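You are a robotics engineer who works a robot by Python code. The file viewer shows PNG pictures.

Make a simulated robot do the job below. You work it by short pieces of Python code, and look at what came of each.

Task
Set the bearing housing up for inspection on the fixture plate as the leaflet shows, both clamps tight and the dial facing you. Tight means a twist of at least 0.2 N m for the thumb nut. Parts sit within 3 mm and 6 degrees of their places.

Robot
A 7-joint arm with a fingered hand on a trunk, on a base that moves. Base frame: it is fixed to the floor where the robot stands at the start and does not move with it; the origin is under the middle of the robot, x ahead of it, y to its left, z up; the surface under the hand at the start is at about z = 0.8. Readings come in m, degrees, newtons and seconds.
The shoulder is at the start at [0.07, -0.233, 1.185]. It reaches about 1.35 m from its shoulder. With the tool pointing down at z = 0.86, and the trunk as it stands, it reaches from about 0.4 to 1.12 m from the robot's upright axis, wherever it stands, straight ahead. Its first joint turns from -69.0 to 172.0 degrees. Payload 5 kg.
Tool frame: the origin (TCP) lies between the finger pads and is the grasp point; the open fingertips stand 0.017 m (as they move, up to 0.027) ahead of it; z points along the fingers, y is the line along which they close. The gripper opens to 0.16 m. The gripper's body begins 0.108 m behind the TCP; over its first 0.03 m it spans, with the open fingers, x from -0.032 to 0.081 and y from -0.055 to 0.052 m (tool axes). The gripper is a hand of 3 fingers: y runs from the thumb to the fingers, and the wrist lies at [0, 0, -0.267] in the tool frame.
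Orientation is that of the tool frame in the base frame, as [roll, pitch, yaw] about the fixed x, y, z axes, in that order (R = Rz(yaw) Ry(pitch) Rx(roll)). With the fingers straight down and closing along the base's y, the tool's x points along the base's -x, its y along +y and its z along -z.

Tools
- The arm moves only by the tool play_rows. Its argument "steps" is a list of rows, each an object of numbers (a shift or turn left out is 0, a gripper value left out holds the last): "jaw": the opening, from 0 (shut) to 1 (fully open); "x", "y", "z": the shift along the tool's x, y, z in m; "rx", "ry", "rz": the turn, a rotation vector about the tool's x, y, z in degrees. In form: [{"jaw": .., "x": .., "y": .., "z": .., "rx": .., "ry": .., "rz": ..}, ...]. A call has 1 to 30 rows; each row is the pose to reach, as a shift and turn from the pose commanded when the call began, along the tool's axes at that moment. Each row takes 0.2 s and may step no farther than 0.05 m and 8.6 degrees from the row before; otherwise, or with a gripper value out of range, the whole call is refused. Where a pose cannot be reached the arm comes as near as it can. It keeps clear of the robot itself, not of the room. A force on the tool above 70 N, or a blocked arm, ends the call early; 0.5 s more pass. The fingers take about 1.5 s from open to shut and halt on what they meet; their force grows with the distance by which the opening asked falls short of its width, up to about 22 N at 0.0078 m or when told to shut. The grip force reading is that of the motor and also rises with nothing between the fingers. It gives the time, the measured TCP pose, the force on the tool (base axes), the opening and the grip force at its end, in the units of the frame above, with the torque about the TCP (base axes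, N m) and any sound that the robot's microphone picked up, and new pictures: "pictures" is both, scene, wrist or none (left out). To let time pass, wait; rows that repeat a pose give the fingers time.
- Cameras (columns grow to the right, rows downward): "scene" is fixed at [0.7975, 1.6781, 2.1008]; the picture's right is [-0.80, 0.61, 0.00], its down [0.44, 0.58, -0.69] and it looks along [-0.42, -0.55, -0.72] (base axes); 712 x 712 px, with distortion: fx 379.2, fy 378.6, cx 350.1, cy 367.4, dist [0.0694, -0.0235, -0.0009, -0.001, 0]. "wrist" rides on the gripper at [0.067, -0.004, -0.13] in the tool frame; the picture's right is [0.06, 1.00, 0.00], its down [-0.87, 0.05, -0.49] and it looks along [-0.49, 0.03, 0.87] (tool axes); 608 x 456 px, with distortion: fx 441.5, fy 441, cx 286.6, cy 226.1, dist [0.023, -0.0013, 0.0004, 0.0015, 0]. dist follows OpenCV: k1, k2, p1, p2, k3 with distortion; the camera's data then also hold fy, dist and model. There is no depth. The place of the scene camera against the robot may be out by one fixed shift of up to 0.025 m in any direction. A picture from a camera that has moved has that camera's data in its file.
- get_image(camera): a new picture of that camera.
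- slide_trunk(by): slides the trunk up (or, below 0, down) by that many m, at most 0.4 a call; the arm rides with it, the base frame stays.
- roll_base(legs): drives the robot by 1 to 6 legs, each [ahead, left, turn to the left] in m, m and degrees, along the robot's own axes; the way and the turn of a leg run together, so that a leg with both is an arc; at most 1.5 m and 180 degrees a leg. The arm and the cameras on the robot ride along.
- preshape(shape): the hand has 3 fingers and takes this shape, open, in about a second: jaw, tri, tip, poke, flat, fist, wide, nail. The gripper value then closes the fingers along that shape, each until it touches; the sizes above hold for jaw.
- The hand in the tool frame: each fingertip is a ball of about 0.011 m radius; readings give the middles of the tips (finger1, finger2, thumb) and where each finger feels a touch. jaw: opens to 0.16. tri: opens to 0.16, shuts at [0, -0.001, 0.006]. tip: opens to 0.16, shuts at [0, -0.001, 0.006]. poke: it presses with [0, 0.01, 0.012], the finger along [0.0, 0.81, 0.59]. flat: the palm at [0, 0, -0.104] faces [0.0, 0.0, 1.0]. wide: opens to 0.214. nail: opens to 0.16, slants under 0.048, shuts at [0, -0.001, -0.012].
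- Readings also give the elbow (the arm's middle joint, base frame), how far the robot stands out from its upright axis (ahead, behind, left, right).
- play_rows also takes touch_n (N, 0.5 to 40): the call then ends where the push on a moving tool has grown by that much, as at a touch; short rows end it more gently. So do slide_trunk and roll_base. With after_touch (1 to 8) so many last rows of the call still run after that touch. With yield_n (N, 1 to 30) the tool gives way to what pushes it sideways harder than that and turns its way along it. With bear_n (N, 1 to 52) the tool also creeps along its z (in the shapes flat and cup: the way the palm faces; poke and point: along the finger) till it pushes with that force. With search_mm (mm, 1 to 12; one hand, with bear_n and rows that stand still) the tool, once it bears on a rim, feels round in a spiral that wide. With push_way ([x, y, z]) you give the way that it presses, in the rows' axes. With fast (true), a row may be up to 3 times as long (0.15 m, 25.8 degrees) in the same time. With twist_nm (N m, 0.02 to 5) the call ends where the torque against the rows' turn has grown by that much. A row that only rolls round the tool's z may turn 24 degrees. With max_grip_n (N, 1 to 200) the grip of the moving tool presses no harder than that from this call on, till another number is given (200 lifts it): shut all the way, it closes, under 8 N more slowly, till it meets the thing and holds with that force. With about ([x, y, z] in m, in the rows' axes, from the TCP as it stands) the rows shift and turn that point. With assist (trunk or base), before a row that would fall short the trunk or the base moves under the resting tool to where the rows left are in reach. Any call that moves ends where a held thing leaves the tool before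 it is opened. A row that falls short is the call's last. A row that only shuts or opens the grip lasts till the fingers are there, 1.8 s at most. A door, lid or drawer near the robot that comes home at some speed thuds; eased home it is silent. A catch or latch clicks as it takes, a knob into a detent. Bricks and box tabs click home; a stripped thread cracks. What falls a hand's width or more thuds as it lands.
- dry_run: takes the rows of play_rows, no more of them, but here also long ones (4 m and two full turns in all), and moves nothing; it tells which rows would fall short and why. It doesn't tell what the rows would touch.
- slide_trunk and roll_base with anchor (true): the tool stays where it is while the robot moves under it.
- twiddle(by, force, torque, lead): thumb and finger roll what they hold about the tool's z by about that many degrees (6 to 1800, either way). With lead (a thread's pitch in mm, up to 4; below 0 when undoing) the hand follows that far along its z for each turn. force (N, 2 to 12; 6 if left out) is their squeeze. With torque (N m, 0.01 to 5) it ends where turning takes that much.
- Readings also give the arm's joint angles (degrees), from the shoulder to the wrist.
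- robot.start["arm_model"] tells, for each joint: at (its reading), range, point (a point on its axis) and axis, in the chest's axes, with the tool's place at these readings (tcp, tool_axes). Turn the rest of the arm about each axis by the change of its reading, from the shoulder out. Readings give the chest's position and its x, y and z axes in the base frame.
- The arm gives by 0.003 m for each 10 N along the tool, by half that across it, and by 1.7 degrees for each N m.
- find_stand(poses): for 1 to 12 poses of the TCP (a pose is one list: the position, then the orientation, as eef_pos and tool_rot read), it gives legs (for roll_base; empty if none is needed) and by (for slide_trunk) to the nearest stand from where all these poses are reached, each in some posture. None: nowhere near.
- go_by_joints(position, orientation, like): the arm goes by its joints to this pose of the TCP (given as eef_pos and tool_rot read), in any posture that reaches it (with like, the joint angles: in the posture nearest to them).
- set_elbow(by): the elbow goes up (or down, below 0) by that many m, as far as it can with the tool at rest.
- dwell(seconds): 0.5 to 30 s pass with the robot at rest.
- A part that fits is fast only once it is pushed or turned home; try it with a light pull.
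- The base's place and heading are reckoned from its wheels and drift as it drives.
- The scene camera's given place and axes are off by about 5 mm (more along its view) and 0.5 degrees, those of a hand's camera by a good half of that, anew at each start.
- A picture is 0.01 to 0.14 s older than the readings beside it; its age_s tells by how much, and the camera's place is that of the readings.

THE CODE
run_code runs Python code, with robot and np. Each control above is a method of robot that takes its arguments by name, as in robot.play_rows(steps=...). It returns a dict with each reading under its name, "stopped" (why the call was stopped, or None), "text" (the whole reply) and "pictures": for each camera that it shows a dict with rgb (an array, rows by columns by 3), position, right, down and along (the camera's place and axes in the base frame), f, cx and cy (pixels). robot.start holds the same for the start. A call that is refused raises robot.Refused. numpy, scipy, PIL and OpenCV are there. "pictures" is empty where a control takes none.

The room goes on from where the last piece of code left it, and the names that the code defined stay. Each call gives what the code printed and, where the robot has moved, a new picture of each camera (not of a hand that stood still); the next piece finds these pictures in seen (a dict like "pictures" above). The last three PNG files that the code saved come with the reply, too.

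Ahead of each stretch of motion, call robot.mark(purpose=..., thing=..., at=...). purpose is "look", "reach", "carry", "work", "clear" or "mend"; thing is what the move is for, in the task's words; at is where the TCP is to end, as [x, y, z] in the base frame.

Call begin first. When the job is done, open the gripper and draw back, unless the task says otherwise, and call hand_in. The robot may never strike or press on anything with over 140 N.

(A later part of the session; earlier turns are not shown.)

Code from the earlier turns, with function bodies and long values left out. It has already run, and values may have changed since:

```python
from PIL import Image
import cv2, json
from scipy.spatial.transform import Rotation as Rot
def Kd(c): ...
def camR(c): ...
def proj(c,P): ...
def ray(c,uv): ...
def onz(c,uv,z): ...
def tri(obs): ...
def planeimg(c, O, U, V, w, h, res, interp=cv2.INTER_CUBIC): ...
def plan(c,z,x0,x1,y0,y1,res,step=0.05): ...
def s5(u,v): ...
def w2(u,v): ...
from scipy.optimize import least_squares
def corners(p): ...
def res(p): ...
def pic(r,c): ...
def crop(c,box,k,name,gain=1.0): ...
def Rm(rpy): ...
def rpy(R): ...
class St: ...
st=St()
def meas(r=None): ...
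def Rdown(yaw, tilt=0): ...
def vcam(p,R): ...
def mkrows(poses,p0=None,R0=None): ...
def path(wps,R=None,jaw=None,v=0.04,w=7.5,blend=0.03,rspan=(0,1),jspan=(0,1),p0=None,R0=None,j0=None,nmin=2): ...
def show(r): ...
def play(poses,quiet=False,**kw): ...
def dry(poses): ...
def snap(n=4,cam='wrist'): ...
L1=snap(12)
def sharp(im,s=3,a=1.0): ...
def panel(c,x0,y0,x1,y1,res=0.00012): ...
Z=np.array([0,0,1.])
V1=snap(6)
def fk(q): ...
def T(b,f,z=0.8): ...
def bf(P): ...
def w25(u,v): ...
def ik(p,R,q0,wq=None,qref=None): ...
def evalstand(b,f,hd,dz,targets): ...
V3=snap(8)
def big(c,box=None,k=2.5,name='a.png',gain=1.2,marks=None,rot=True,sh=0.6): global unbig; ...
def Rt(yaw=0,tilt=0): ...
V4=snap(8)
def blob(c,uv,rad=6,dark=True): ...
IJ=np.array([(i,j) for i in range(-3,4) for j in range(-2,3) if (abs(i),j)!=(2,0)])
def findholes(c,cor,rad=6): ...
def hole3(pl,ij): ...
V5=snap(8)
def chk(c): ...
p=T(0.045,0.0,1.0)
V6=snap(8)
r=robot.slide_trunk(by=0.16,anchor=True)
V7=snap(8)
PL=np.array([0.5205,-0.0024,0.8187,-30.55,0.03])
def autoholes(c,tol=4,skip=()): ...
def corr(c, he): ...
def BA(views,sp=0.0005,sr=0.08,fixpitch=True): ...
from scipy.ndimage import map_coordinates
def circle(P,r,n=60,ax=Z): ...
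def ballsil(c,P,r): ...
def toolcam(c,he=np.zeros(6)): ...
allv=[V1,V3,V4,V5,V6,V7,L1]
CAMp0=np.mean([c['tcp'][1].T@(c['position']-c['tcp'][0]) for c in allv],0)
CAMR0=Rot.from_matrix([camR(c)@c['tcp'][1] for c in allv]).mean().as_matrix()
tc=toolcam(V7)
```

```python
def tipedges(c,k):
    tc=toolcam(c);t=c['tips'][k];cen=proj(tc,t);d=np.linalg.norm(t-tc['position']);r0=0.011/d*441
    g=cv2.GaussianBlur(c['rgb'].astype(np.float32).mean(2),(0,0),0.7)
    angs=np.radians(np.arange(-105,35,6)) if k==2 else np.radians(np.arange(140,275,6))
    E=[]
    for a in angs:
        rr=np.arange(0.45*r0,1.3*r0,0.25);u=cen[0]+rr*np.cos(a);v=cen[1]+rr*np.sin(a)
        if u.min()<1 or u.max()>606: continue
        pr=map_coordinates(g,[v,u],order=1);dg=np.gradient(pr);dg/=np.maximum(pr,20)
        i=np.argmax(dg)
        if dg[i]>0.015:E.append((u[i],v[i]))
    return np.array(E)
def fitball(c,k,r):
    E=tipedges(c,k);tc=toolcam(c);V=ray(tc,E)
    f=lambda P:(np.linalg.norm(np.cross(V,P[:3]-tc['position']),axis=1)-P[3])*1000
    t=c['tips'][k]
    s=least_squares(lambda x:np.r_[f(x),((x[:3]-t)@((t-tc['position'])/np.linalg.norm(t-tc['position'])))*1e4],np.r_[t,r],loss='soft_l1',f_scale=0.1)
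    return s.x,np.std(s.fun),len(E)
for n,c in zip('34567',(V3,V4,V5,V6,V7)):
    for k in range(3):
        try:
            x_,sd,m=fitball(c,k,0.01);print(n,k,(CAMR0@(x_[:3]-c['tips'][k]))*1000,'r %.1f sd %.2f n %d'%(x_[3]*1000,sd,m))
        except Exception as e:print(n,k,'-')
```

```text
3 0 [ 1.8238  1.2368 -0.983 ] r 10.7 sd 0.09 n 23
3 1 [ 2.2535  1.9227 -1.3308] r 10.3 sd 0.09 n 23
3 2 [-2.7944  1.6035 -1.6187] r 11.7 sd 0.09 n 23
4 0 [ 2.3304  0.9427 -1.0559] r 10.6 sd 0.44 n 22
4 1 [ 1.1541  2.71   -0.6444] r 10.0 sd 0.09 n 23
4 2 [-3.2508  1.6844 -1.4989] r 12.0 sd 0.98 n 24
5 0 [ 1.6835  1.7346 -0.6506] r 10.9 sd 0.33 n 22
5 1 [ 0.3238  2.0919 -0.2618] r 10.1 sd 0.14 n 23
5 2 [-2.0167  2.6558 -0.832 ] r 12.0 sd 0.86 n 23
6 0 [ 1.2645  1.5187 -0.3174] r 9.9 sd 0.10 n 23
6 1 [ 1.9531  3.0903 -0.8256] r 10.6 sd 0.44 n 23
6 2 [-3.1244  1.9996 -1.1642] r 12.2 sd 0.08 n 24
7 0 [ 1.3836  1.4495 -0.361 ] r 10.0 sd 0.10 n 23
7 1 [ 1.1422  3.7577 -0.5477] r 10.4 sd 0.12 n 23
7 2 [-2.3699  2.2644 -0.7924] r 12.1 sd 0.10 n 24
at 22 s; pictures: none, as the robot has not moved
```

```python
HE=np.array([-0.0003,-0.0005,0.0003,-0.053,-0.012,-0.024])
def refit(views,he=None):
    he=HE if he is None else he
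    def f(x):
        r=[]
        for k,c in enumerate(views):
            e=x[4+6*k:10+6*k];d=corr(c,he+e)
            r.append((proj(d,hole3(np.r_[x[:4],0.03],[h[0] for h in c['holes']]))-np.array([h[1] for h in c['holes']])).ravel()/0.2);r+=[e[:3]/0.0005,e[3:]/0.08]
        return np.concatenate(r)
    s=least_squares(f,np.r_[PL[:4],np.zeros(6*len(views))],x_scale='jac',loss='soft_l1');return np.r_[s.x[:4],0.03]
PL=refit([V3,V4,V5,V6,V7]);print(PL)
def fix(c,pr=False):
    """camera corrected by the calibration and, where plate holes are known, tied to the plate"""
    if len(c.get('holes',[]))<3: return corr(c,HE)
    f=lambda e:np.r_[(proj(corr(c,HE+e),hole3(PL,[h[0] for h in c['holes']]))-np.array([h[1] for h in c['holes']])).ravel()/0.25,e[:3]/0.001,e[3:]/0.1]
    s=least_squares(f,np.zeros(6),x_scale='jac',loss='soft_l1')
    if pr:print('pose fix',s.x*[1e3,1e3,1e3,1,1,1],'res px',np.std(s.fun[:-6])*.25)
    return corr(c,HE+s.x)
def cyl(c,P,r,h,ax=Z,parts='tsb',n=28):
    """P: middle of the top; visible outlines"""
    P=np.asarray(P,float);ax=np.asarray(ax,float);v=c['position']-P;vh=v-ax*(v@ax);d=np.linalg.norm(vh);a=vh/d;b=np.cross(ax,a);out=[]
    pt=lambda t,z:P-ax*z+r*(np.cos(t)[:,None]*a+np.sin(t)[:,None]*b)
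    al=np.arccos(min(r/d,1))
    if 't' in parts: out.append(pt(np.linspace(0,2*np.pi,n+1),0))
    if 'f' in parts: out.append(pt(np.linspace(np.pi/2,1.5*np.pi,n//2),0))
    if 'n' in parts: out.append(pt(np.linspace(-np.pi/2,.5*np.pi,n//2),0))
    if 's' in parts:
        for s_ in(1,-1): out.append(pt(np.array([s_*al]),0)-np.linspace(0.1*h,0.9*h,8)[:,None]*ax)
    if 'b' in parts: out.append(pt(np.linspace(-al,al,n//2),h))
    return out
def efit(views,model,x0,sig,ws=(3,2,1.5,1.5),minedge=1.5,pr=True):
    x=np.array(x0,float);x0=x.copy();sig=np.array(sig,float)
    G=[cv2.GaussianBlur(c['rgb'].astype(np.float32),(0,0),0.5) for c in views]
    for w in ws:
        obs=[]
        for c,g in zip(views,G):
            U=[];Nn=[]
            for pl in model(x,c):
                uv=proj(c,pl);t=np.gradient(uv,axis=0);t/=np.linalg.norm(t,axis=1,keepdims=True)+1e-9
                U.append(uv);Nn.append(np.c_[-t[:,1],t[:,0]])
            U=np.vstack(U);Nn=np.vstack(Nn);s_=np.arange(-w-0.5,w+0.51,0.125)
            Q=U[:,None]+s_[None,:,None]*Nn[:,None]
            pf=np.stack([map_coordinates(g[...,k],[Q[...,1],Q[...,0]],order=1,mode='nearest') for k in range(3)],-1)
            dg=np.linalg.norm(pf[:,8:]-pf[:,:-8],axis=-1);ss=s_[4:-4]
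            i=np.argmax(dg*np.exp(-0.5*(ss/(1.5*w))**2),1);m=dg[np.arange(len(i)),i]
            off=np.array([np.average(ss[max(0,k-8):k+9],weights=np.clip(d[max(0,k-8):k+9]-0.7*d[k],1e-9,None)) for k,d in zip(i,dg)])
            ok=(m>minedge)&(i>0)&(i<len(ss)-1)&(U[:,0]>2)&(U[:,0]<c['rgb'].shape[1]-3)&(U[:,1]>2)&(U[:,1]<c['rgb'].shape[0]-3)
            obs.append((U+off[:,None]*Nn,Nn,ok*np.minimum(1,np.sqrt(m/10))))
        def f(y):
            xx=x0+y*sig
            return np.concatenate([((np.vstack([proj(c,pl) for pl in model(xx,c)])-o[0])*o[1]).sum(1)*o[2]/0.3 for c,o in zip(views,obs)]+[y])
        s=least_squares(f,(x-x0)/sig,loss='soft_l1',diff_step=None);x=x0+s.x*sig
    if pr:print('fit',x,'med px %.2f'%(np.median(np.abs(s.fun))*0.3),'used',[int((o[2]>0).sum()) for o in obs])
    return x
C3,C4,C6,C7=[fix(c,True) for c in (V3,V4,V6,V7)]
def tiles(views,fn,half=25,k=6,name='a.png',gain=1.3,cols=4):
    ims=[]
    for c,pls in [(c,fn(c)) for c in views]:
        uv=np.vstack([proj(c,p) for p in pls]);m=np.round((uv.min(0)+uv.max(0))/2).astype(int)
        box=(m[0]-half,m[1]-half,m[0]+half,m[1]+half);big(c,tuple(int(b) for b in box),k,'_t.png',gain,pls);ims.append(np.array(Image.open('_t.png')))
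    import os;os.remove('_t.png')
    while len(ims)>cols and len(ims)%cols:ims.append(ims[0]*0)
    out=np.vstack([np.hstack(ims[i:i+cols]) for i in range(0,len(ims),cols)])
    if name:Image.fromarray(out).save(name)
    return out
P0,e=tri([(C7,(247.5,291.3)),(C3,(389.3,298.8)),(C4,(316.4,317.6))]);print(P0,e)
init={'b1':((247.5,291.3),P0[2],0.02),'b2':((308,294.3),P0[2],0.02),'r1':((368,296.5),P0[2],0.02),'r2':((428,299.5),P0[2],0.02),'y1':((361.5,348.5),P0[2]+0.01,0.03),'y2':((419.3,351.3),P0[2]+.01,0.03),'c1':((239.3,402.3),P0[2]+.07,0.09),'c2':((307.5,405),P0[2]+.07,0.09)}
PIN={};rows=[]
for n,(uv,z,h) in init.items():
    P=onz(C7,uv,z);md=lambda x,c:cyl(c,x[:3],x[3],x[4])
    vs=[C4,C7]+([C3] if n!='y2' else [C6])
    print(n,end=' ');x=efit(vs,md,np.r_[P,0.008,h],[.004,.004,.004,.001,.004],ws=(4,3,2,1.5,1.5));PIN[n]=x
    rows.append(tiles(vs,lambda c:md(x,c),half=25 if n[0]!='c' else 60,k=4.8 if n[0]!='c' else 2,name=None))
Image.fromarray(np.vstack([np.hstack(rows[i:i+2]) for i in range(0,8,2)])).save('a.png')
```

```text
[  0.5193  -0.002    0.8181 -30.5876   0.03  ]
pose fix [-0.5916 -0.2846 -0.1724 -0.0304  0.0377  0.0185] res px 0.04805781065430317
pose fix [-0.2865  0.0349  0.2696  0.0145  0.0285 -0.0392] res px 0.04624034736259478
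pose fix [-0.0722  0.2226  0.3294 -0.0135 -0.0117  0.0188] res px 0.047096302401535915
pose fix [ 0.0069  0.2388  0.1021  0.0177 -0.001   0.0115] res px 0.0367442439888175
[ 0.619  -0.1363  0.8399] [array([-0.4, -0.4]), array([ 0.3, -0.3]), array([-0.1,  0.4])]
b1 fit [ 0.6205 -0.1373  0.838   0.0078  0.0187] med px 0.14 used [59, 59, 59]
b2 fit [ 0.6459 -0.0942  0.8381  0.0077  0.0189] med px 0.15 used [59, 59, 59]
r1 fit [ 0.6706 -0.0512  0.8385  0.0078  0.0184] med px 0.19 used [57, 56, 58]
r2 fit [ 0.6969 -0.0083  0.8371  0.0079  0.0182] med px 0.17 used [59, 55, 58]
y1 fit [ 0.7126 -0.0756  0.8479  0.0079  0.0288] med px 0.25 used [59, 59, 58]
y2 fit [ 0.7367 -0.0324  0.8492  0.0078  0.0289] med px 0.23 used [58, 59, 59]
c1 fit [ 0.662  -0.1616  0.9078  0.0081  0.0894] med px 0.14 used [55, 55, 54]
c2 fit [ 0.6874 -0.1184  0.9078  0.0081  0.0896] med px 0.17 used [53, 55, 56]
at 22 s; pictures: a.png
```

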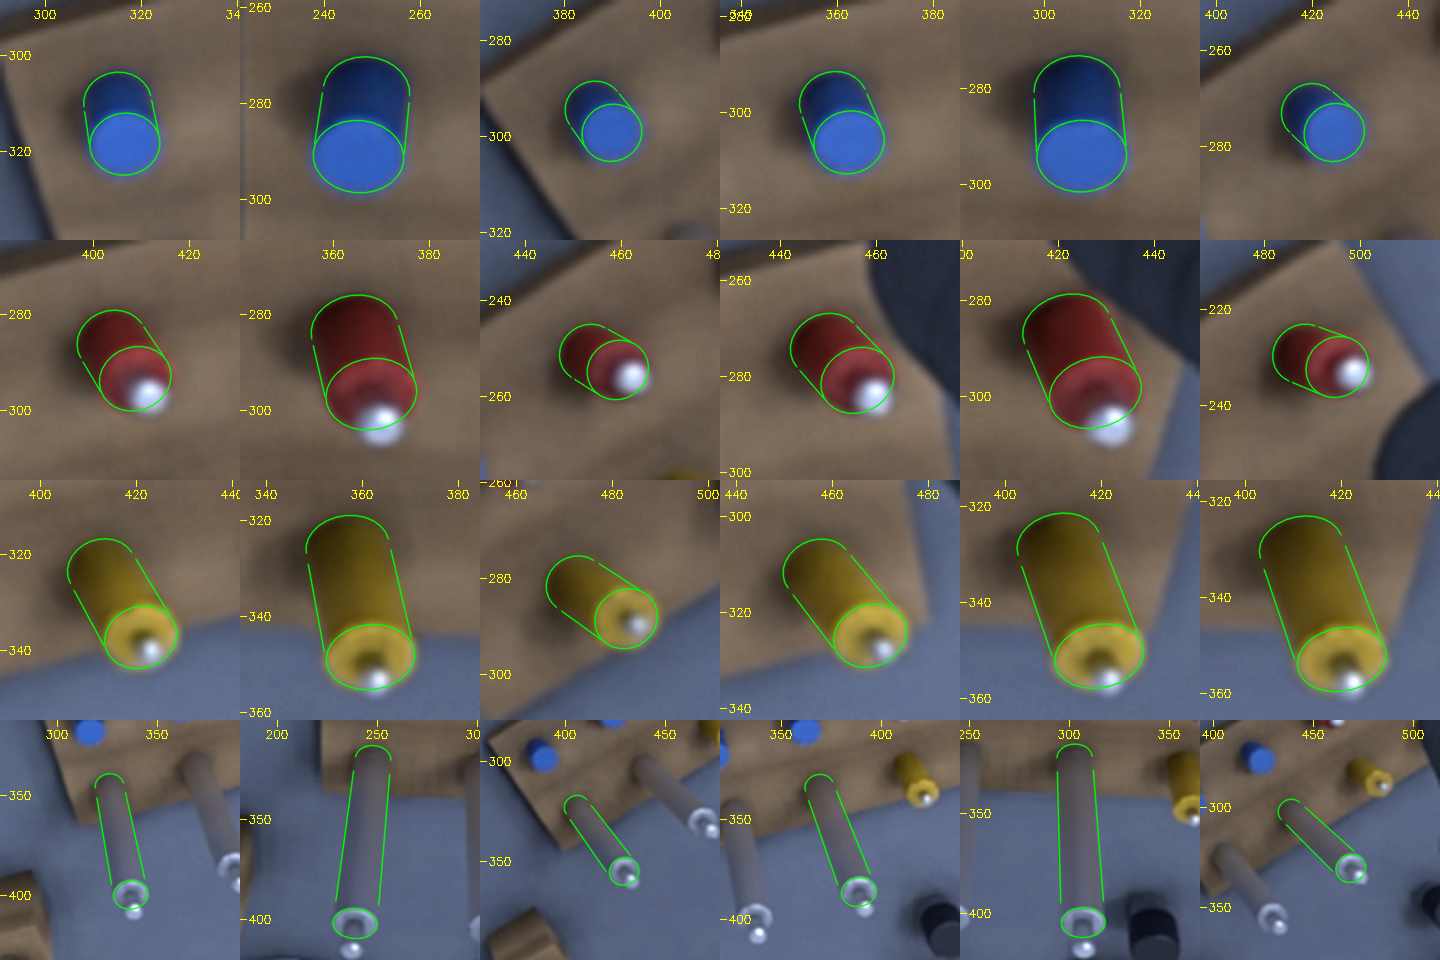

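```python
def setframe():
    global PY,PF,PU
    PY=PL[3];PF=np.array([np.cos(np.radians(PY)),np.sin(np.radians(PY)),0]);PU=np.array([PF[1],-PF[0],0])
setframe()
def Q(u,v,z): return np.array([PL[0],PL[1],0])+PU*u+PF*v+Z*z
def uv_(P): P=np.asarray(P);return np.array([(P-PL[:3])@PU,(P-PL[:3])@PF,P[2]])
def RQ(yaw=0,tilt=0): return Rdown(PY+yaw,tilt)
for n in PIN:print(n,uv_(PIN[n][:3]))
def go(poses,check=True,**kw):
    if check:
        ps=poses if len(poses)<=30 else [poses[int(i)] for i in np.linspace(0,len(poses)-1,30)]
        t=robot.dry_run(steps=mkrows(ps))['text']
        if not t.startswith('every row is in reach'): print(t);raise RuntimeError('out of reach')
    r=play(poses,**kw)
    if not kw.get('quiet'):print('    tcp',uv_(meas()[0]),'cmd',uv_(st.p),'elbow',bf(np.array(r['elbow'])))
    return r
R=RQ(0);b=PIN['b1'][:3];p=np.r_[b[:2],0.872]-R[:,1]*0.003
robot.mark(purpose='reach',thing='blue rest pin',at=p.tolist())
go(path([p+Z*0.05,p],R,jaw=0.19,jspan=(0,0.7),blend=0.05));print(st.r['fingertips'])
A=snap(6);chk(A);CA_=fix(A)
big(CA_,(100,100,500,456),3,marks=sum([cyl(CA_,PIN[n][:3],0.008,PIN[n][4]) for n in PIN],[]))
```

```text
b1 [0.0649 0.156  0.838 ]
b2 [0.0149 0.1559 0.8381]
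r1 [-0.0347  0.1553  0.8385]
r2 [-0.085   0.1561  0.8371]
y1 [-0.035   0.2039  0.8479]
y2 [-0.0844  0.2027  0.8492]
c1 [0.0648 0.2041 0.9078]
c2 [0.0146 0.204  0.9078]
t 24.5 stop None | p [0.617, -0.1415, 0.8711] rot [-179.9, -0.3, 149.3] F [1.0, 0.1, 0.0] T [0.04, 0.01, 0.0] w 0.03 ff 0.0
    joint angles: [88.2, 42.3, -123.6, 110.1, -57.5, -12.7, 63.8] | joints allow a turn about the tool's z of: [110.0, -240.0]
    tcp [0.0704 0.1551 0.8711] cmd [0.0679 0.156  0.872 ] elbow [0.3999 0.0397 1.4686]
[[0.0152, 0.0254, 0.0063], [-0.0143, 0.0248, 0.0063], [-0.0004, -0.0255, 0.0046]]
cam in tool [ 0.0659 -0.004  -0.1316] [-0.0166 -0.1304 -0.1269]
at 24 s; pictures: scene, wrist, a.png
```

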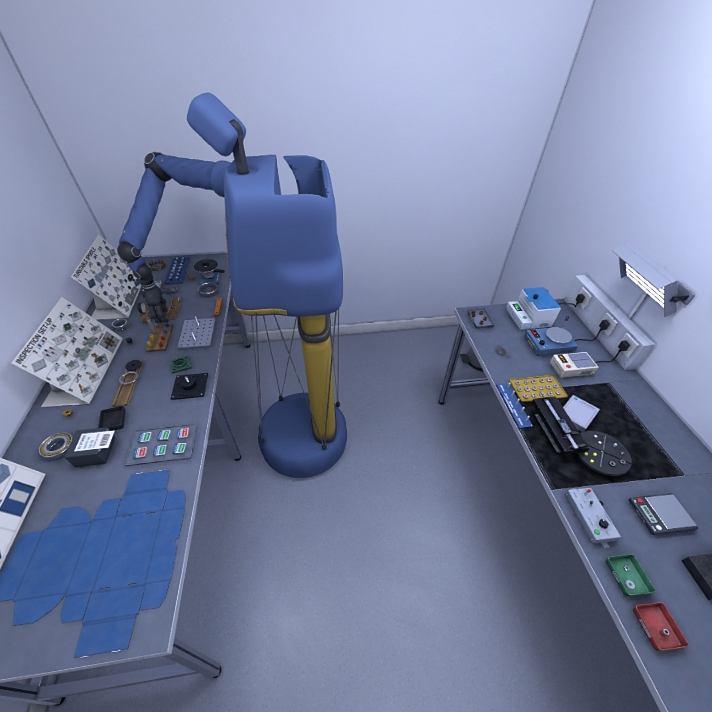

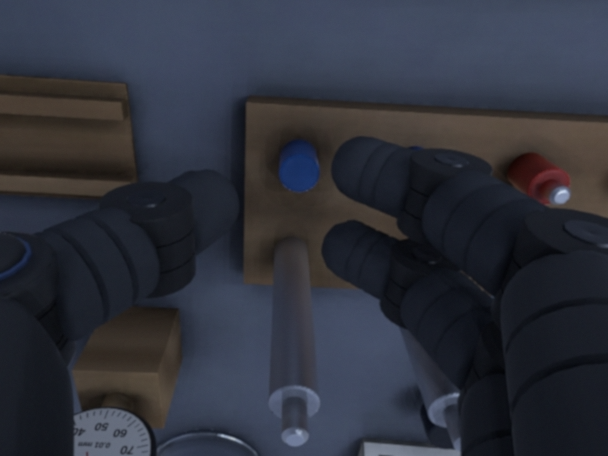

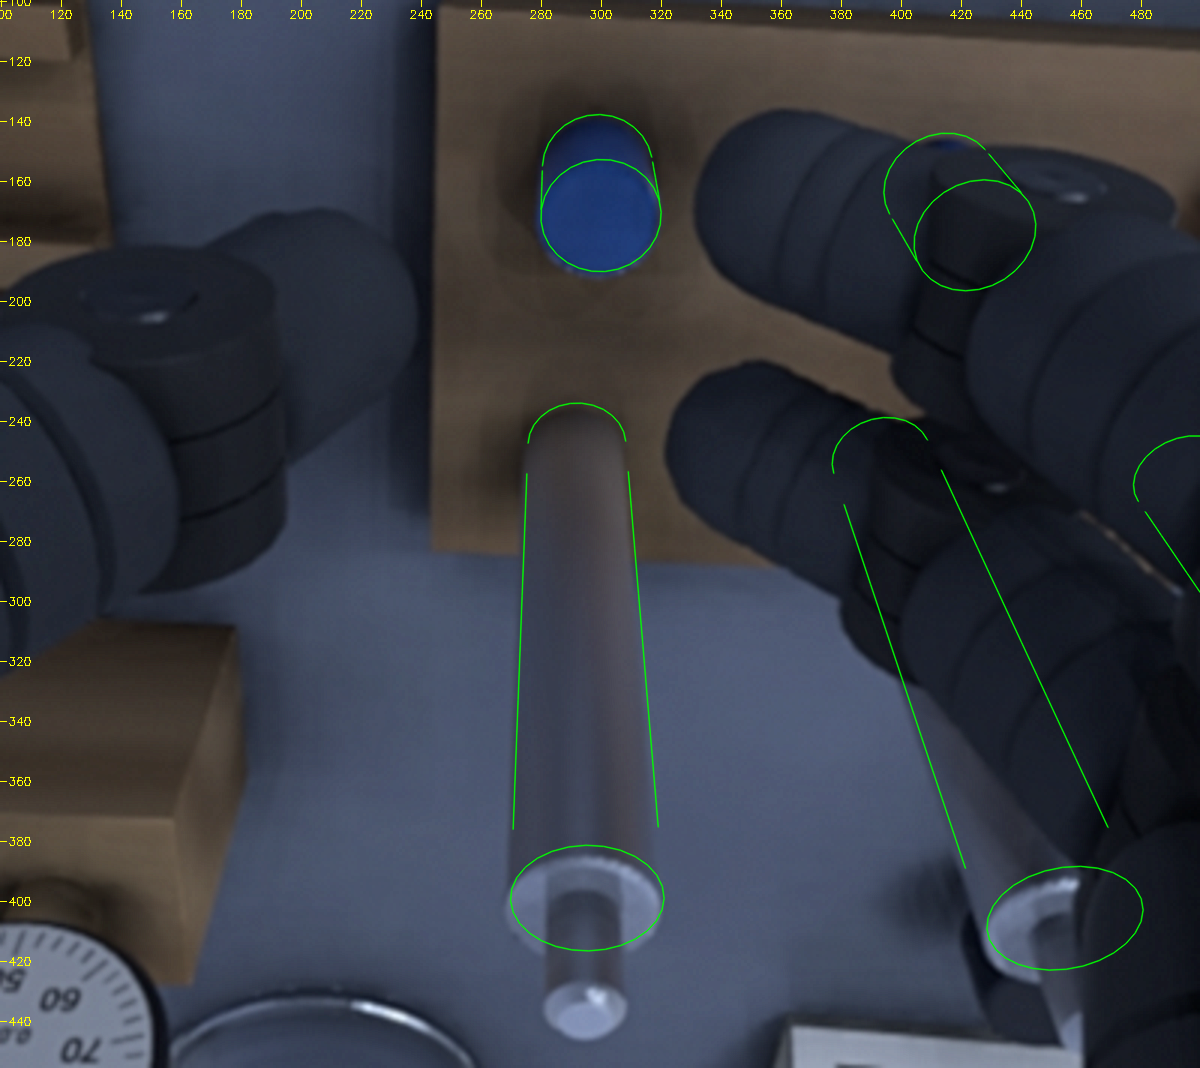

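```python
def shifted(c,d):
    e=dict(c);e['position']=c['position']+d;return e
def tcp_of(c):
    """TCP pose that goes with a corrected camera"""
    tc=toolcam(c,HE);R=camR(c).T@camR(tc);return c['position']-R@tc['position'],R
def locate(c,model,sig=0.0015,ws=(5,3,2,1.5)):
    d=efit([c],lambda x,cc:[p-x for p in model(cc)],np.zeros(3),[sig]*3,ws=ws)
    return shifted(c,d)
pinm=lambda c,names:sum([cyl(c,PIN[n][:3],0.0079,PIN[n][4]) for n in names],[])
CA_=locate(fix(A),lambda c:pinm(c,['b1','c1']))
pt,Rt_=tcp_of(CA_);print(uv_(pt),rpy(Rt_),'cmd',uv_(st.p))
err=pt-st.p
p=np.r_[b[:2],0.839]-R[:,1]*0.004-err
robot.mark(purpose='reach',thing='blue rest pin',at=p.tolist())
go(path([p],R,v=0.015))
A2=snap(4);CA2=locate(fix(A2),lambda c:pinm(c,['b1','c1']));print(uv_(tcp_of(CA2)[0]))
big(CA2,(150,100,450,456),3,marks=pinm(CA2,['b1','c1']))
```

```text
fit [ 0.0002  0.0004 -0.0014] med px 0.24 used [116]
[0.0707 0.1558 0.8718] [-179.9838   -0.2309  149.2377] cmd [0.0679 0.156  0.872 ]
t 25.4 stop None | p [0.6179, -0.1387, 0.8379] rot [-179.9, -0.3, 149.3] F [-0.1, 0.2, -0.2] T [0.05, -0.01, 0.01] w 0.0306 ff 0.0
    joint angles: [85.1, 41.3, -123.6, 107.6, -55.6, -14.1, 62.3] | joints allow a turn about the tool's z of: [110.0, -240.0]
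    tcp [0.0675 0.1545 0.8379] cmd [0.0662 0.1562 0.8392] elbow [0.39   0.0443 1.442 ]
fit [-0.0012 -0.001  -0.0025] med px 0.13 used [83]
[0.0678 0.1556 0.8357]
at 25 s; pictures: scene, wrist, a.png
```

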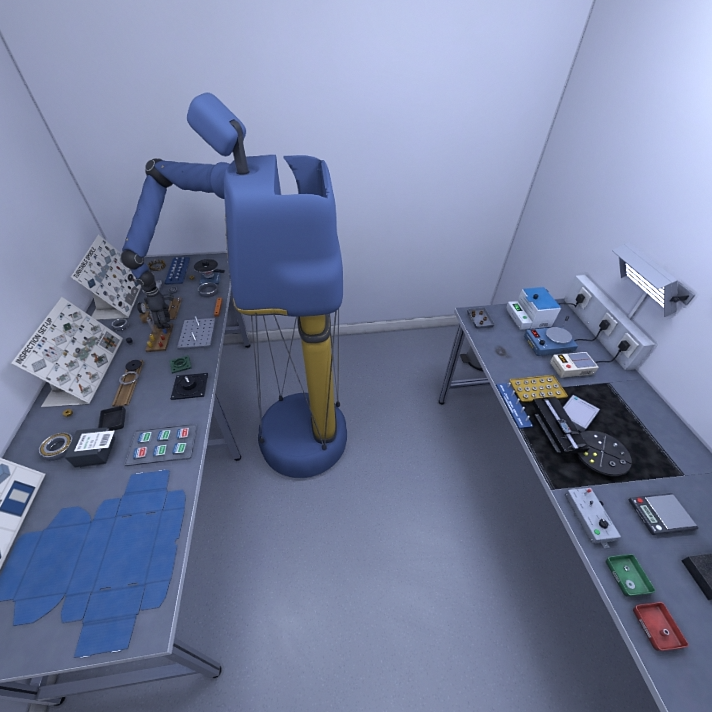

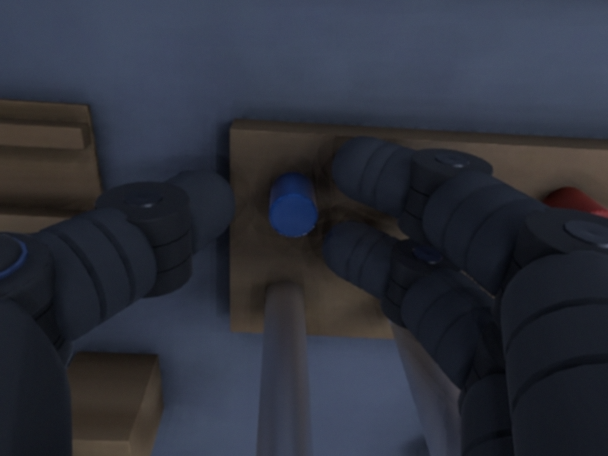

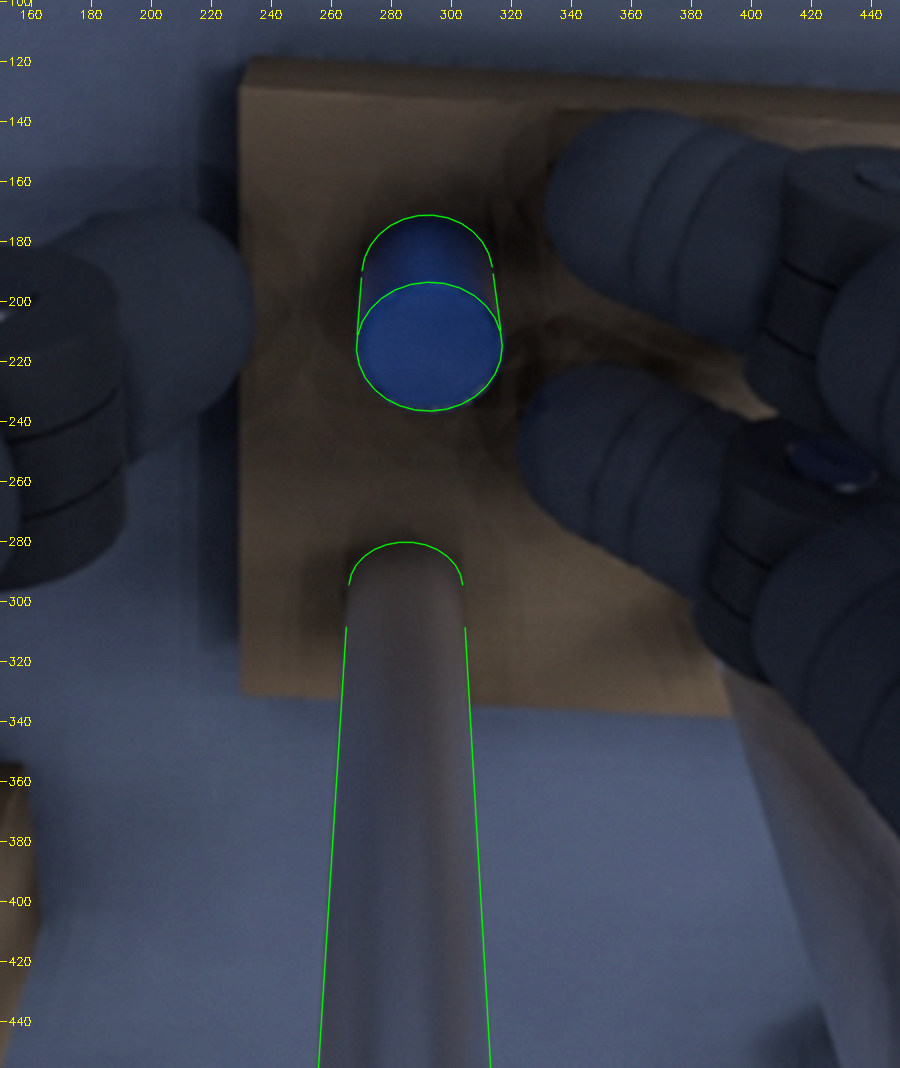

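```python
p=st.p+Z*0.0015+PU*0.001
go([(p,R,0.1),(p,R,0.0)],max_grip_n=14);print(st.r['fingertips'])
r=robot.dwell(seconds=0.5);st.r=r;show(r);print(r['fingertips'])
A3=snap(4);CA3=locate(fix(A3),lambda c:pinm(c,['c1']))
big(CA3,(150,100,450,456),3,gain=1.8,marks=pinm(CA3,['b1','c1']))
```

```text
t 26.9 stop None | p [0.6188, -0.1391, 0.8403] rot [-179.9, -0.2, 149.3] F [0.6, 0.7, -0.2] T [0.01, 0.01, 0.0] w 0.0019 ff 9.4
    touch: [[0.0056, 0.0069, 0.0064], [-0.0088, 0.0086, 0.0067], [-0.0007, -0.0041, 0.0058]] | joint angles: [85.2, 41.4, -123.6, 107.8, -55.7, -14.1, 62.4] | joints allow a turn about the tool's z of: [110.0, -240.0]
    tcp [0.0674 0.1554 0.8403] cmd [0.0672 0.1562 0.8407] elbow [0.3919 0.0437 1.4446]
[[0.0149, 0.0098, 0.006], [-0.0142, 0.0123, 0.0055], [0.0, -0.0147, 0.0053]]
t 27.4 stop None | p [0.6189, -0.1391, 0.8402] rot [-179.9, -0.2, 149.3] F [-0.4, -0.1, 0.1] T [-0.01, 0.0, 0.0] w 0.0021 ff 11.9
    mean force: [0.13, 0.23, -0.29] | touch: [[0.0069, 0.0072, 0.0054], [-0.0081, 0.0092, 0.0073], [-0.0012, -0.0016, 0.0062]] | joint angles: [85.2, 41.4, -123.6, 107.8, -55.7, -14.1, 62.3]
[[0.0146, 0.0092, 0.0052], [-0.0153, 0.0129, 0.0073], [0.0003, -0.0121, 0.0036]]
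fit [-0.0011 -0.0007 -0.001 ] med px 0.00 used [26]
at 27 s; pictures: scene, wrist, a.png
```

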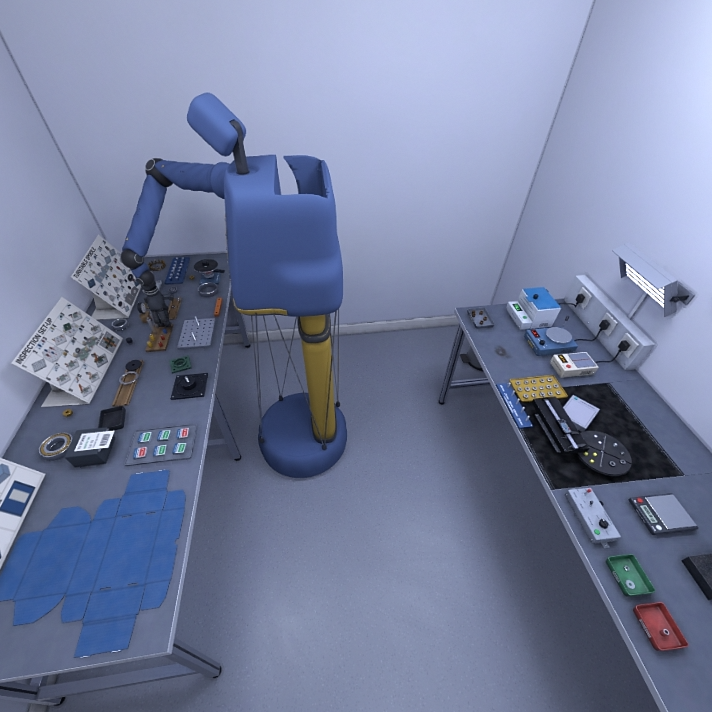

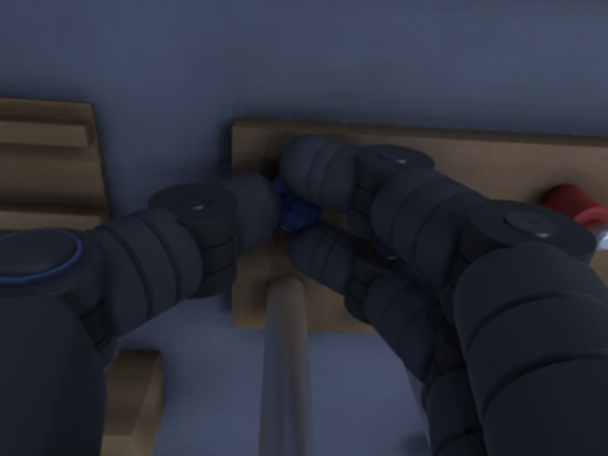

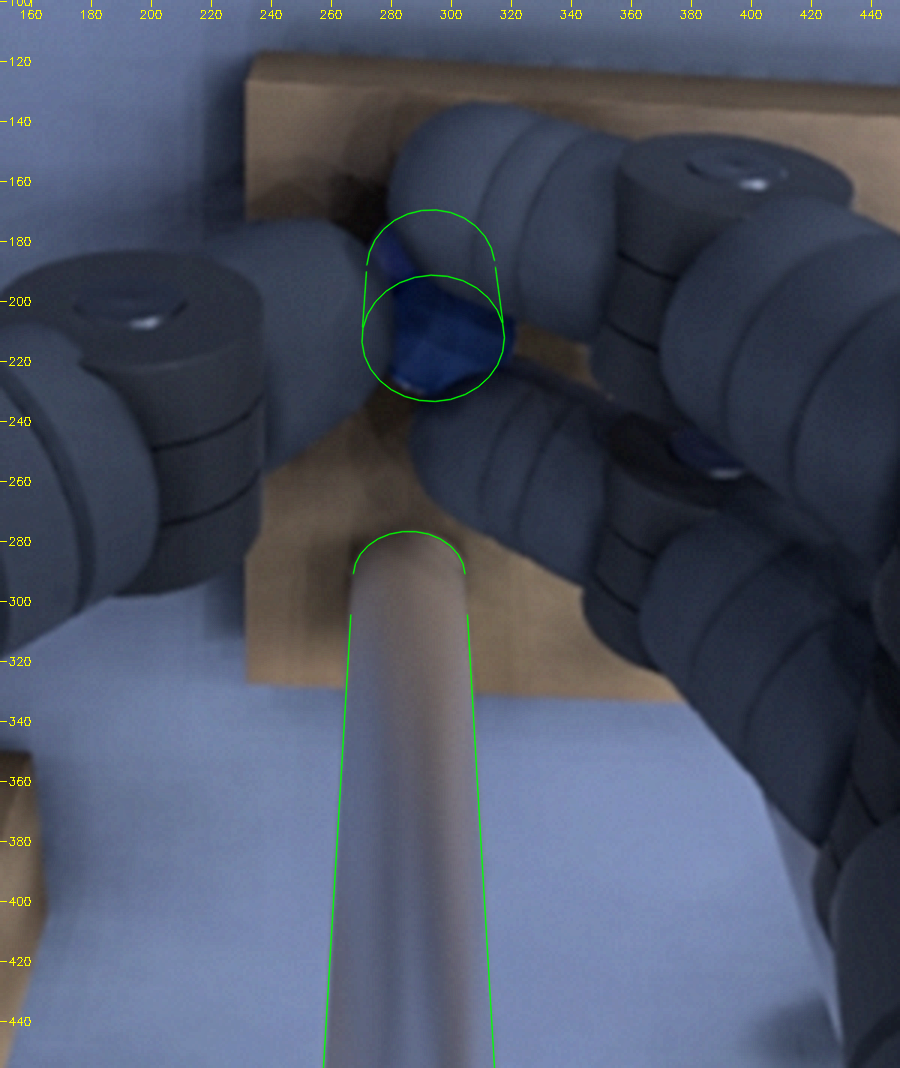

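```python
for u,top in((-0.06,(462.3,127.3)),(0.06,(255.7,114.3))):
    s=least_squares(lambda z:proj(C7,Q(u,0,z[0]))-top,[0.87]);print('stud top',s.x,s.fun)
def touches(r=None):
    r=r or st.r;return r.get('touch')
off=np.array([-0.0007,0.0042,0])   # pin axis in the tool frame
H=hole3(PL,(1,-1));p1=st.p+Z*0.03
p2=H-R@off;p2[2]=0.862
robot.mark(purpose='carry',thing='blue rest pin',at=p2.tolist())
go(path([p1],R,v=0.01),pictures='wrist');print(st.r['fingertips'])
big(st.r['pictures']['wrist'],(200,100,400,300),5,gain=1.8)
```

```text
stud top [0.876] [-0.1456  0.1737]
stud top [0.8732] [-0.0082 -0.0018]
t 28.9 stop None | p [0.619, -0.1377, 0.8688] rot [-179.9, -0.2, 149.3] F [0.0, 0.5, -0.3] T [0.03, -0.01, 0.0] w 0.0005 ff 13.9
    touch: [[0.0069, 0.0036, 0.0054], [-0.0079, 0.0098, 0.0072], [0.0006, -0.0012, 0.0067]] | joint angles: [88.3, 42.1, -123.7, 110.3, -57.4, -12.8, 64.1] | joints allow a turn about the tool's z of: [110.0, -240.0]
    tcp [0.0661 0.1549 0.8688] cmd [0.0672 0.1562 0.8707] elbow [0.3977 0.0412 1.4681]
[[0.0155, 0.0036, 0.004], [-0.0153, 0.0129, 0.0073], [0.0007, -0.0098, 0.0038]]
at 29 s; pictures: scene, wrist, a.png
```

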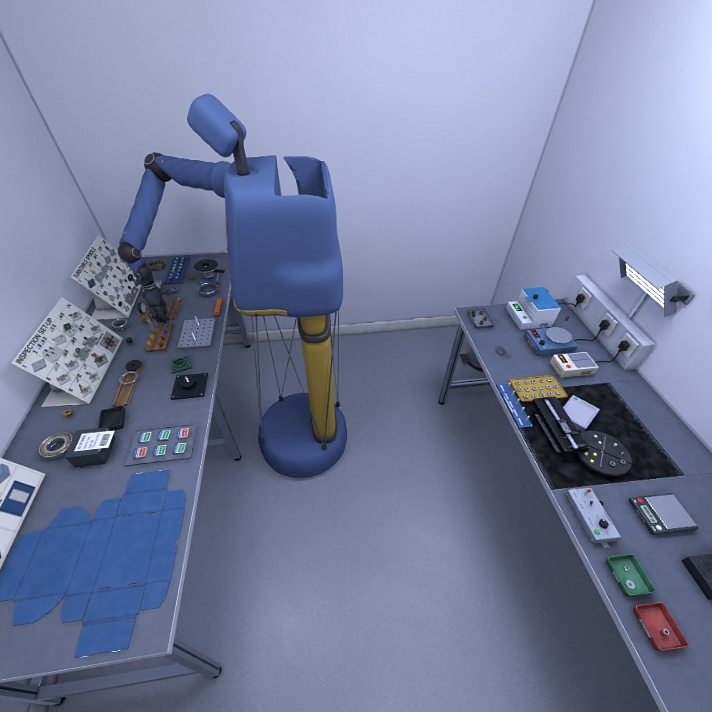

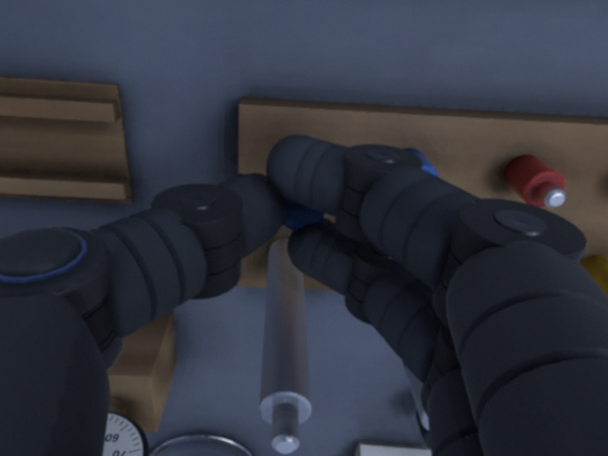

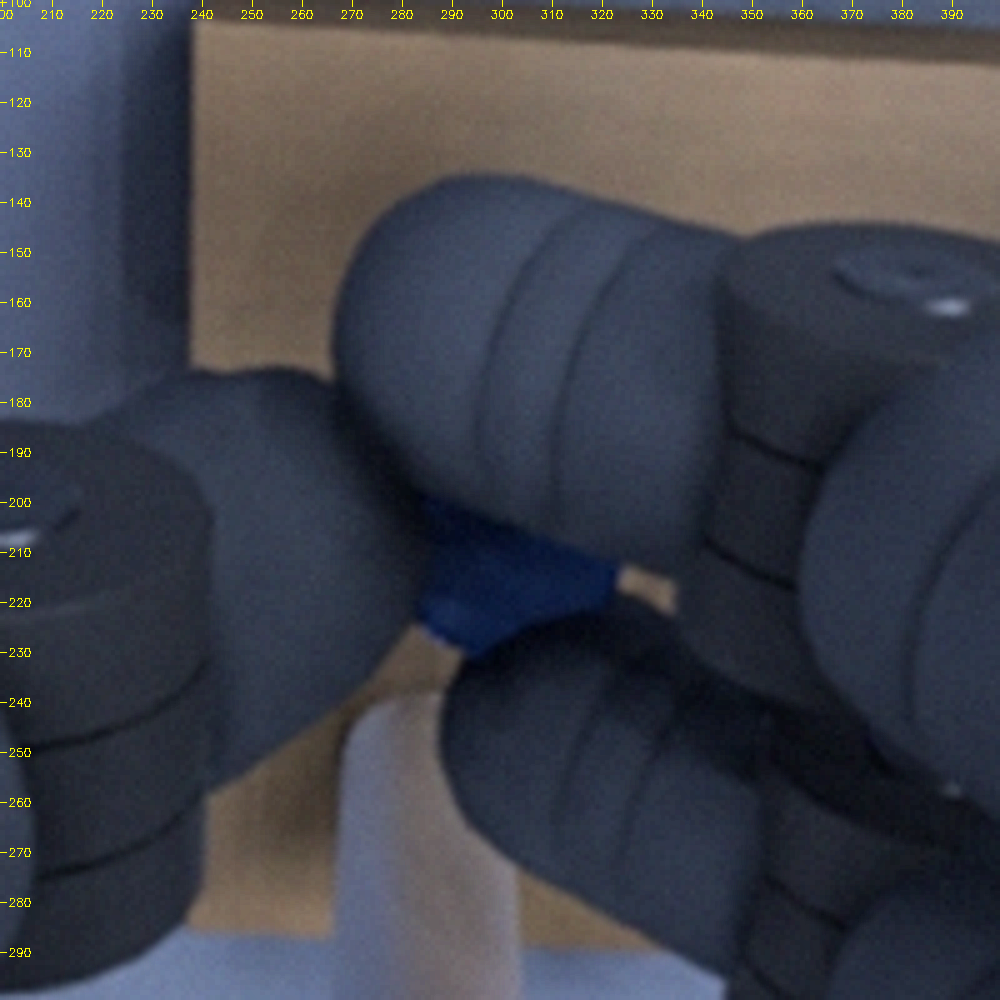

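```python
A4=snap(16);tc=toolcam(A4,HE)
mk=cyl(tc,[-0.0005,0.0068,0.002],0.008,0.02,ax=-Z)+cyl(tc,[-0.0005,0.0068,0.022],0.004,0.012,ax=-Z,parts='sb')
big(tc,(250,140,360,260),9,gain=2.2,marks=mk,sh=0.3)
big(tc,(250,140,360,260),9,'b.png',gain=3,sh=0.3)
S=snap(10,'scene');crop(S,(135,300,180,350),20,'c.png',1.5)
```

```text
at 29 s; pictures: a.png, b.png, c.png
```

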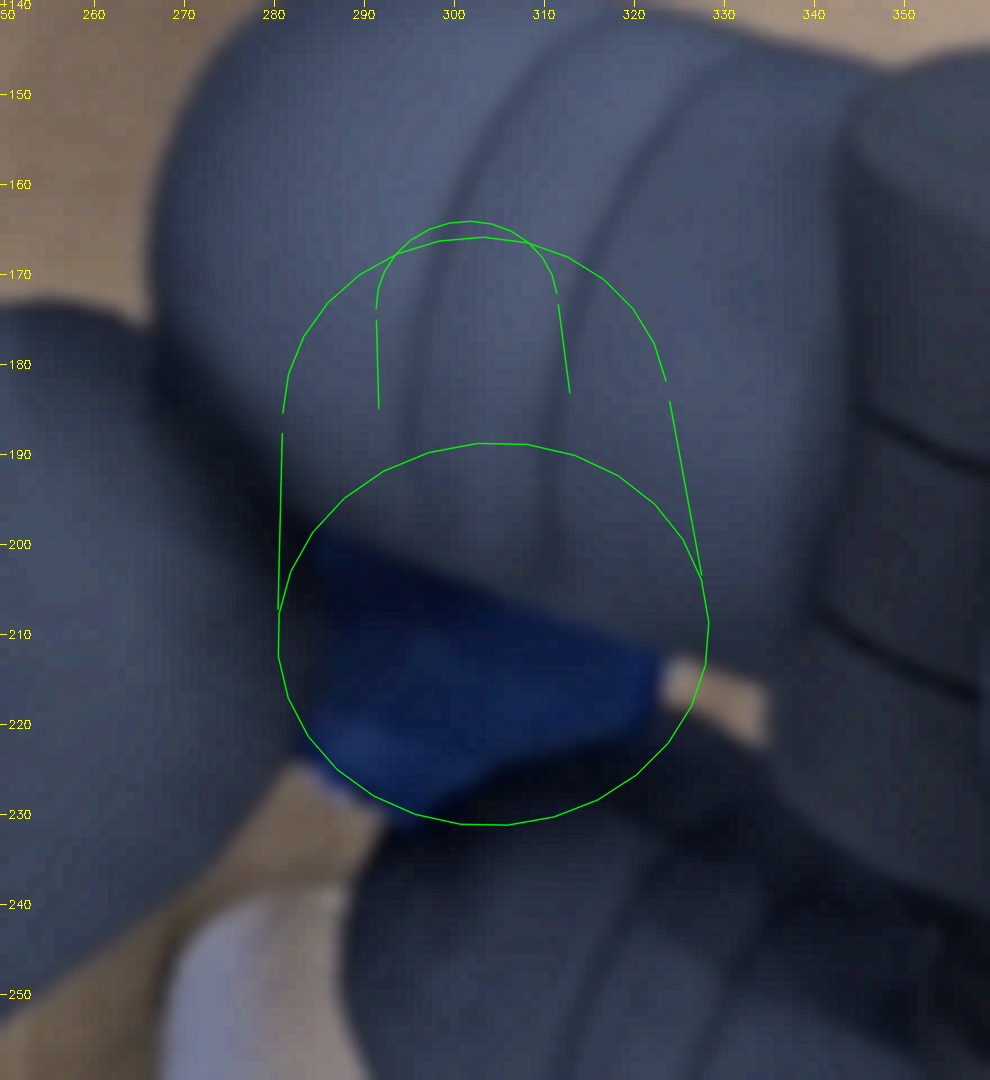

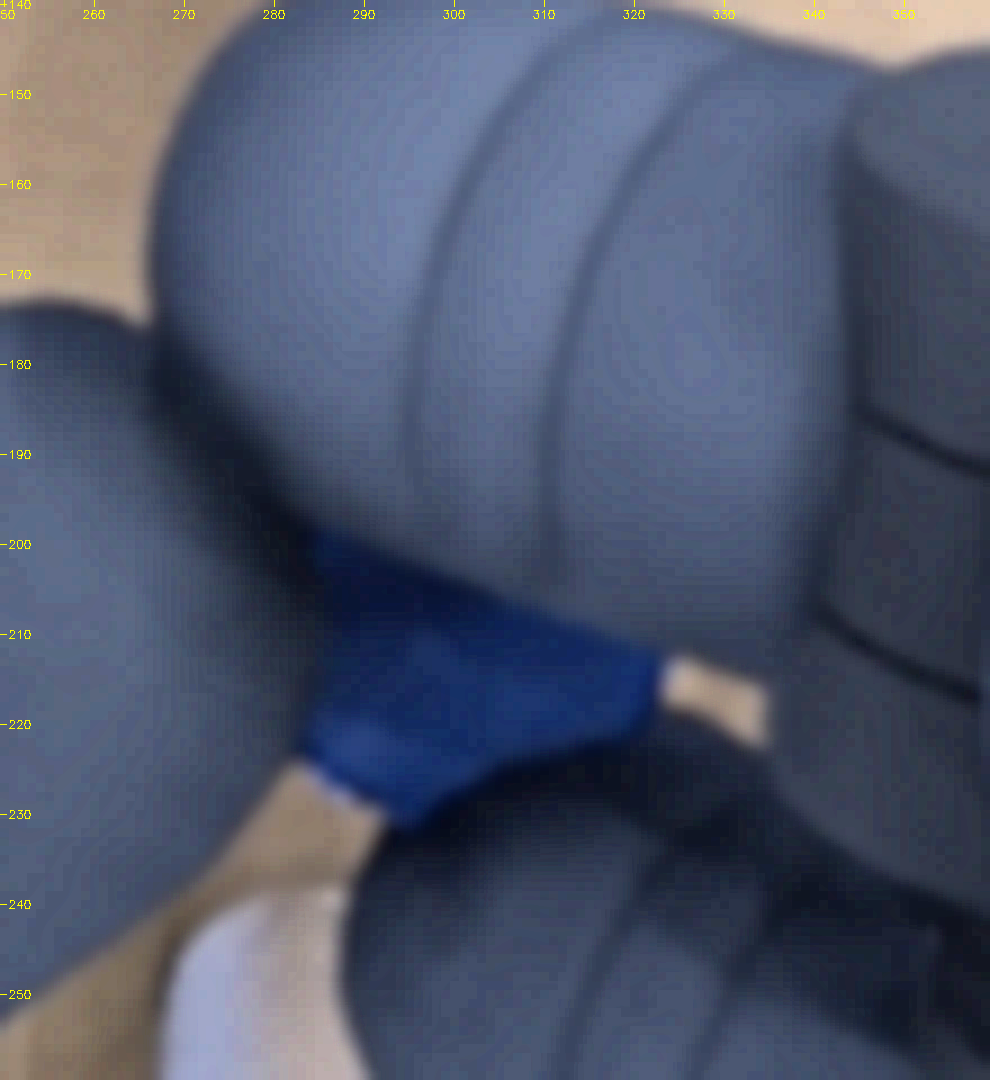

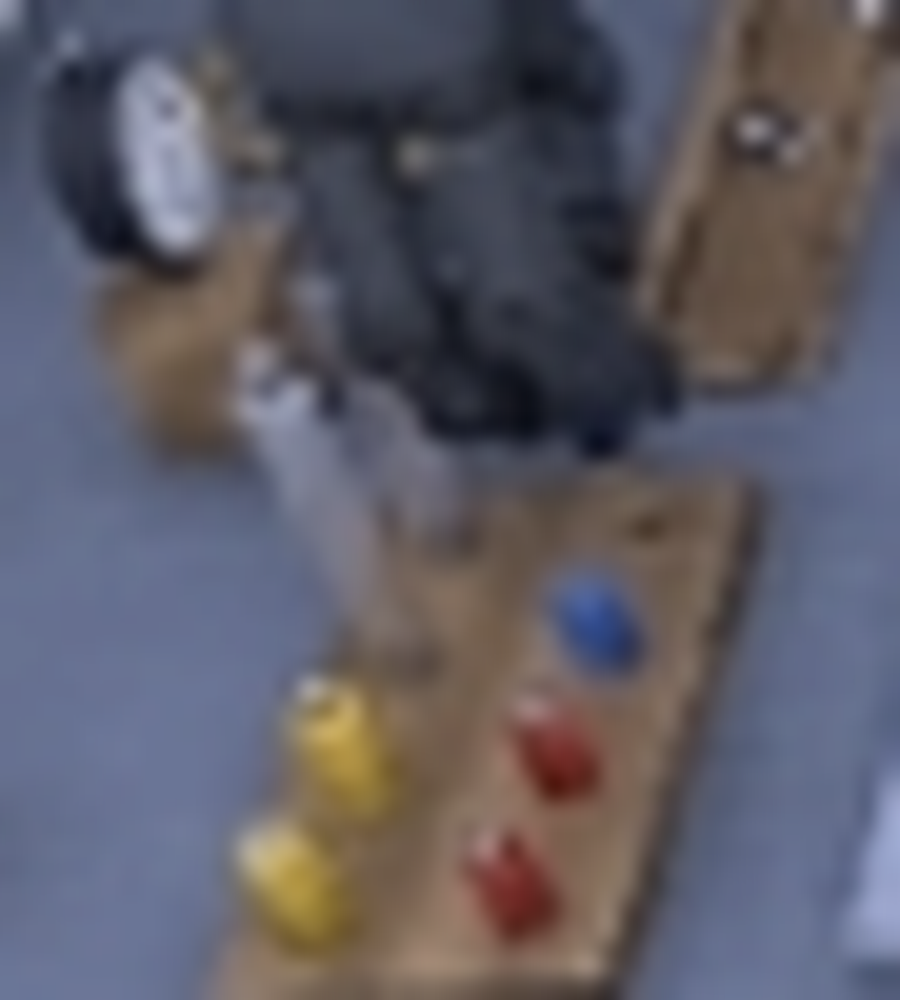

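```python
off=np.array([-0.0008,0.0057,0])
p2=H-R@off;p2[2]=0.862
go(path([np.r_[st.p[:2],0.925]-PF*0.02,np.r_[p2[:2],0.925],p2],R,blend=0.035),max_grip_n=11);print(st.r['fingertips'])
def view(n=4,skip=(),tol=7,pr=True):
    c=snap(n);autoholes(c,tol,skip);d=fix(c,pr);pt,Rr=tcp_of(d)
    if pr:print('seen tcp',uv_(pt),'tilt',Rot.from_matrix(Rr@st.R.T).as_rotvec(degrees=True),'cmd',uv_(st.p),'meas',uv_(meas()[0]))
    return d,pt,Rr
c,pt,Rr=view()
big(c,(100,0,500,330),3.3,gain=1.3,marks=[h[1] for h in c['holes']]+[circle(hole3(PL,ij),0.004) for ij in IJ]+cyl(c,pt+Rr@(off+[0,0,0.002]),0.008,0.02))
```

```text
t 29.6 stop stopped in row 2: the held thing left the tool; the commanded pose is now the measured one | p [0.6158, -0.1367, 0.878] rot [-180.0, -0.2, 149.3] F [-0.7, -0.4, 0.8] T [-0.02, 0.0, -0.03] w 0.0 ff 12.3
    joint angles: [88.4, 42.6, -122.8, 111.1, -58.4, -12.8, 64.4] | joints allow a turn about the tool's z of: [110.0, -240.0] | stopped in row 2: the held thing left the tool; the commanded pose is now the measured one
    tcp [0.0668 0.1516 0.878 ] cmd [0.0668 0.1516 0.878 ] elbow [0.4029 0.0399 1.4644]
[[0.015, 0.0052, 0.0035], [-0.0148, 0.0061, 0.0043], [-0.0001, -0.0061, 0.0031]]
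0 holes
seen tcp [0.0678 0.1526 0.8777] tilt [ 0.0101 -0.0345  0.0021] cmd [0.0668 0.1516 0.878 ] meas [0.0668 0.1516 0.878 ]
at 30 s; pictures: scene, wrist, a.png
```

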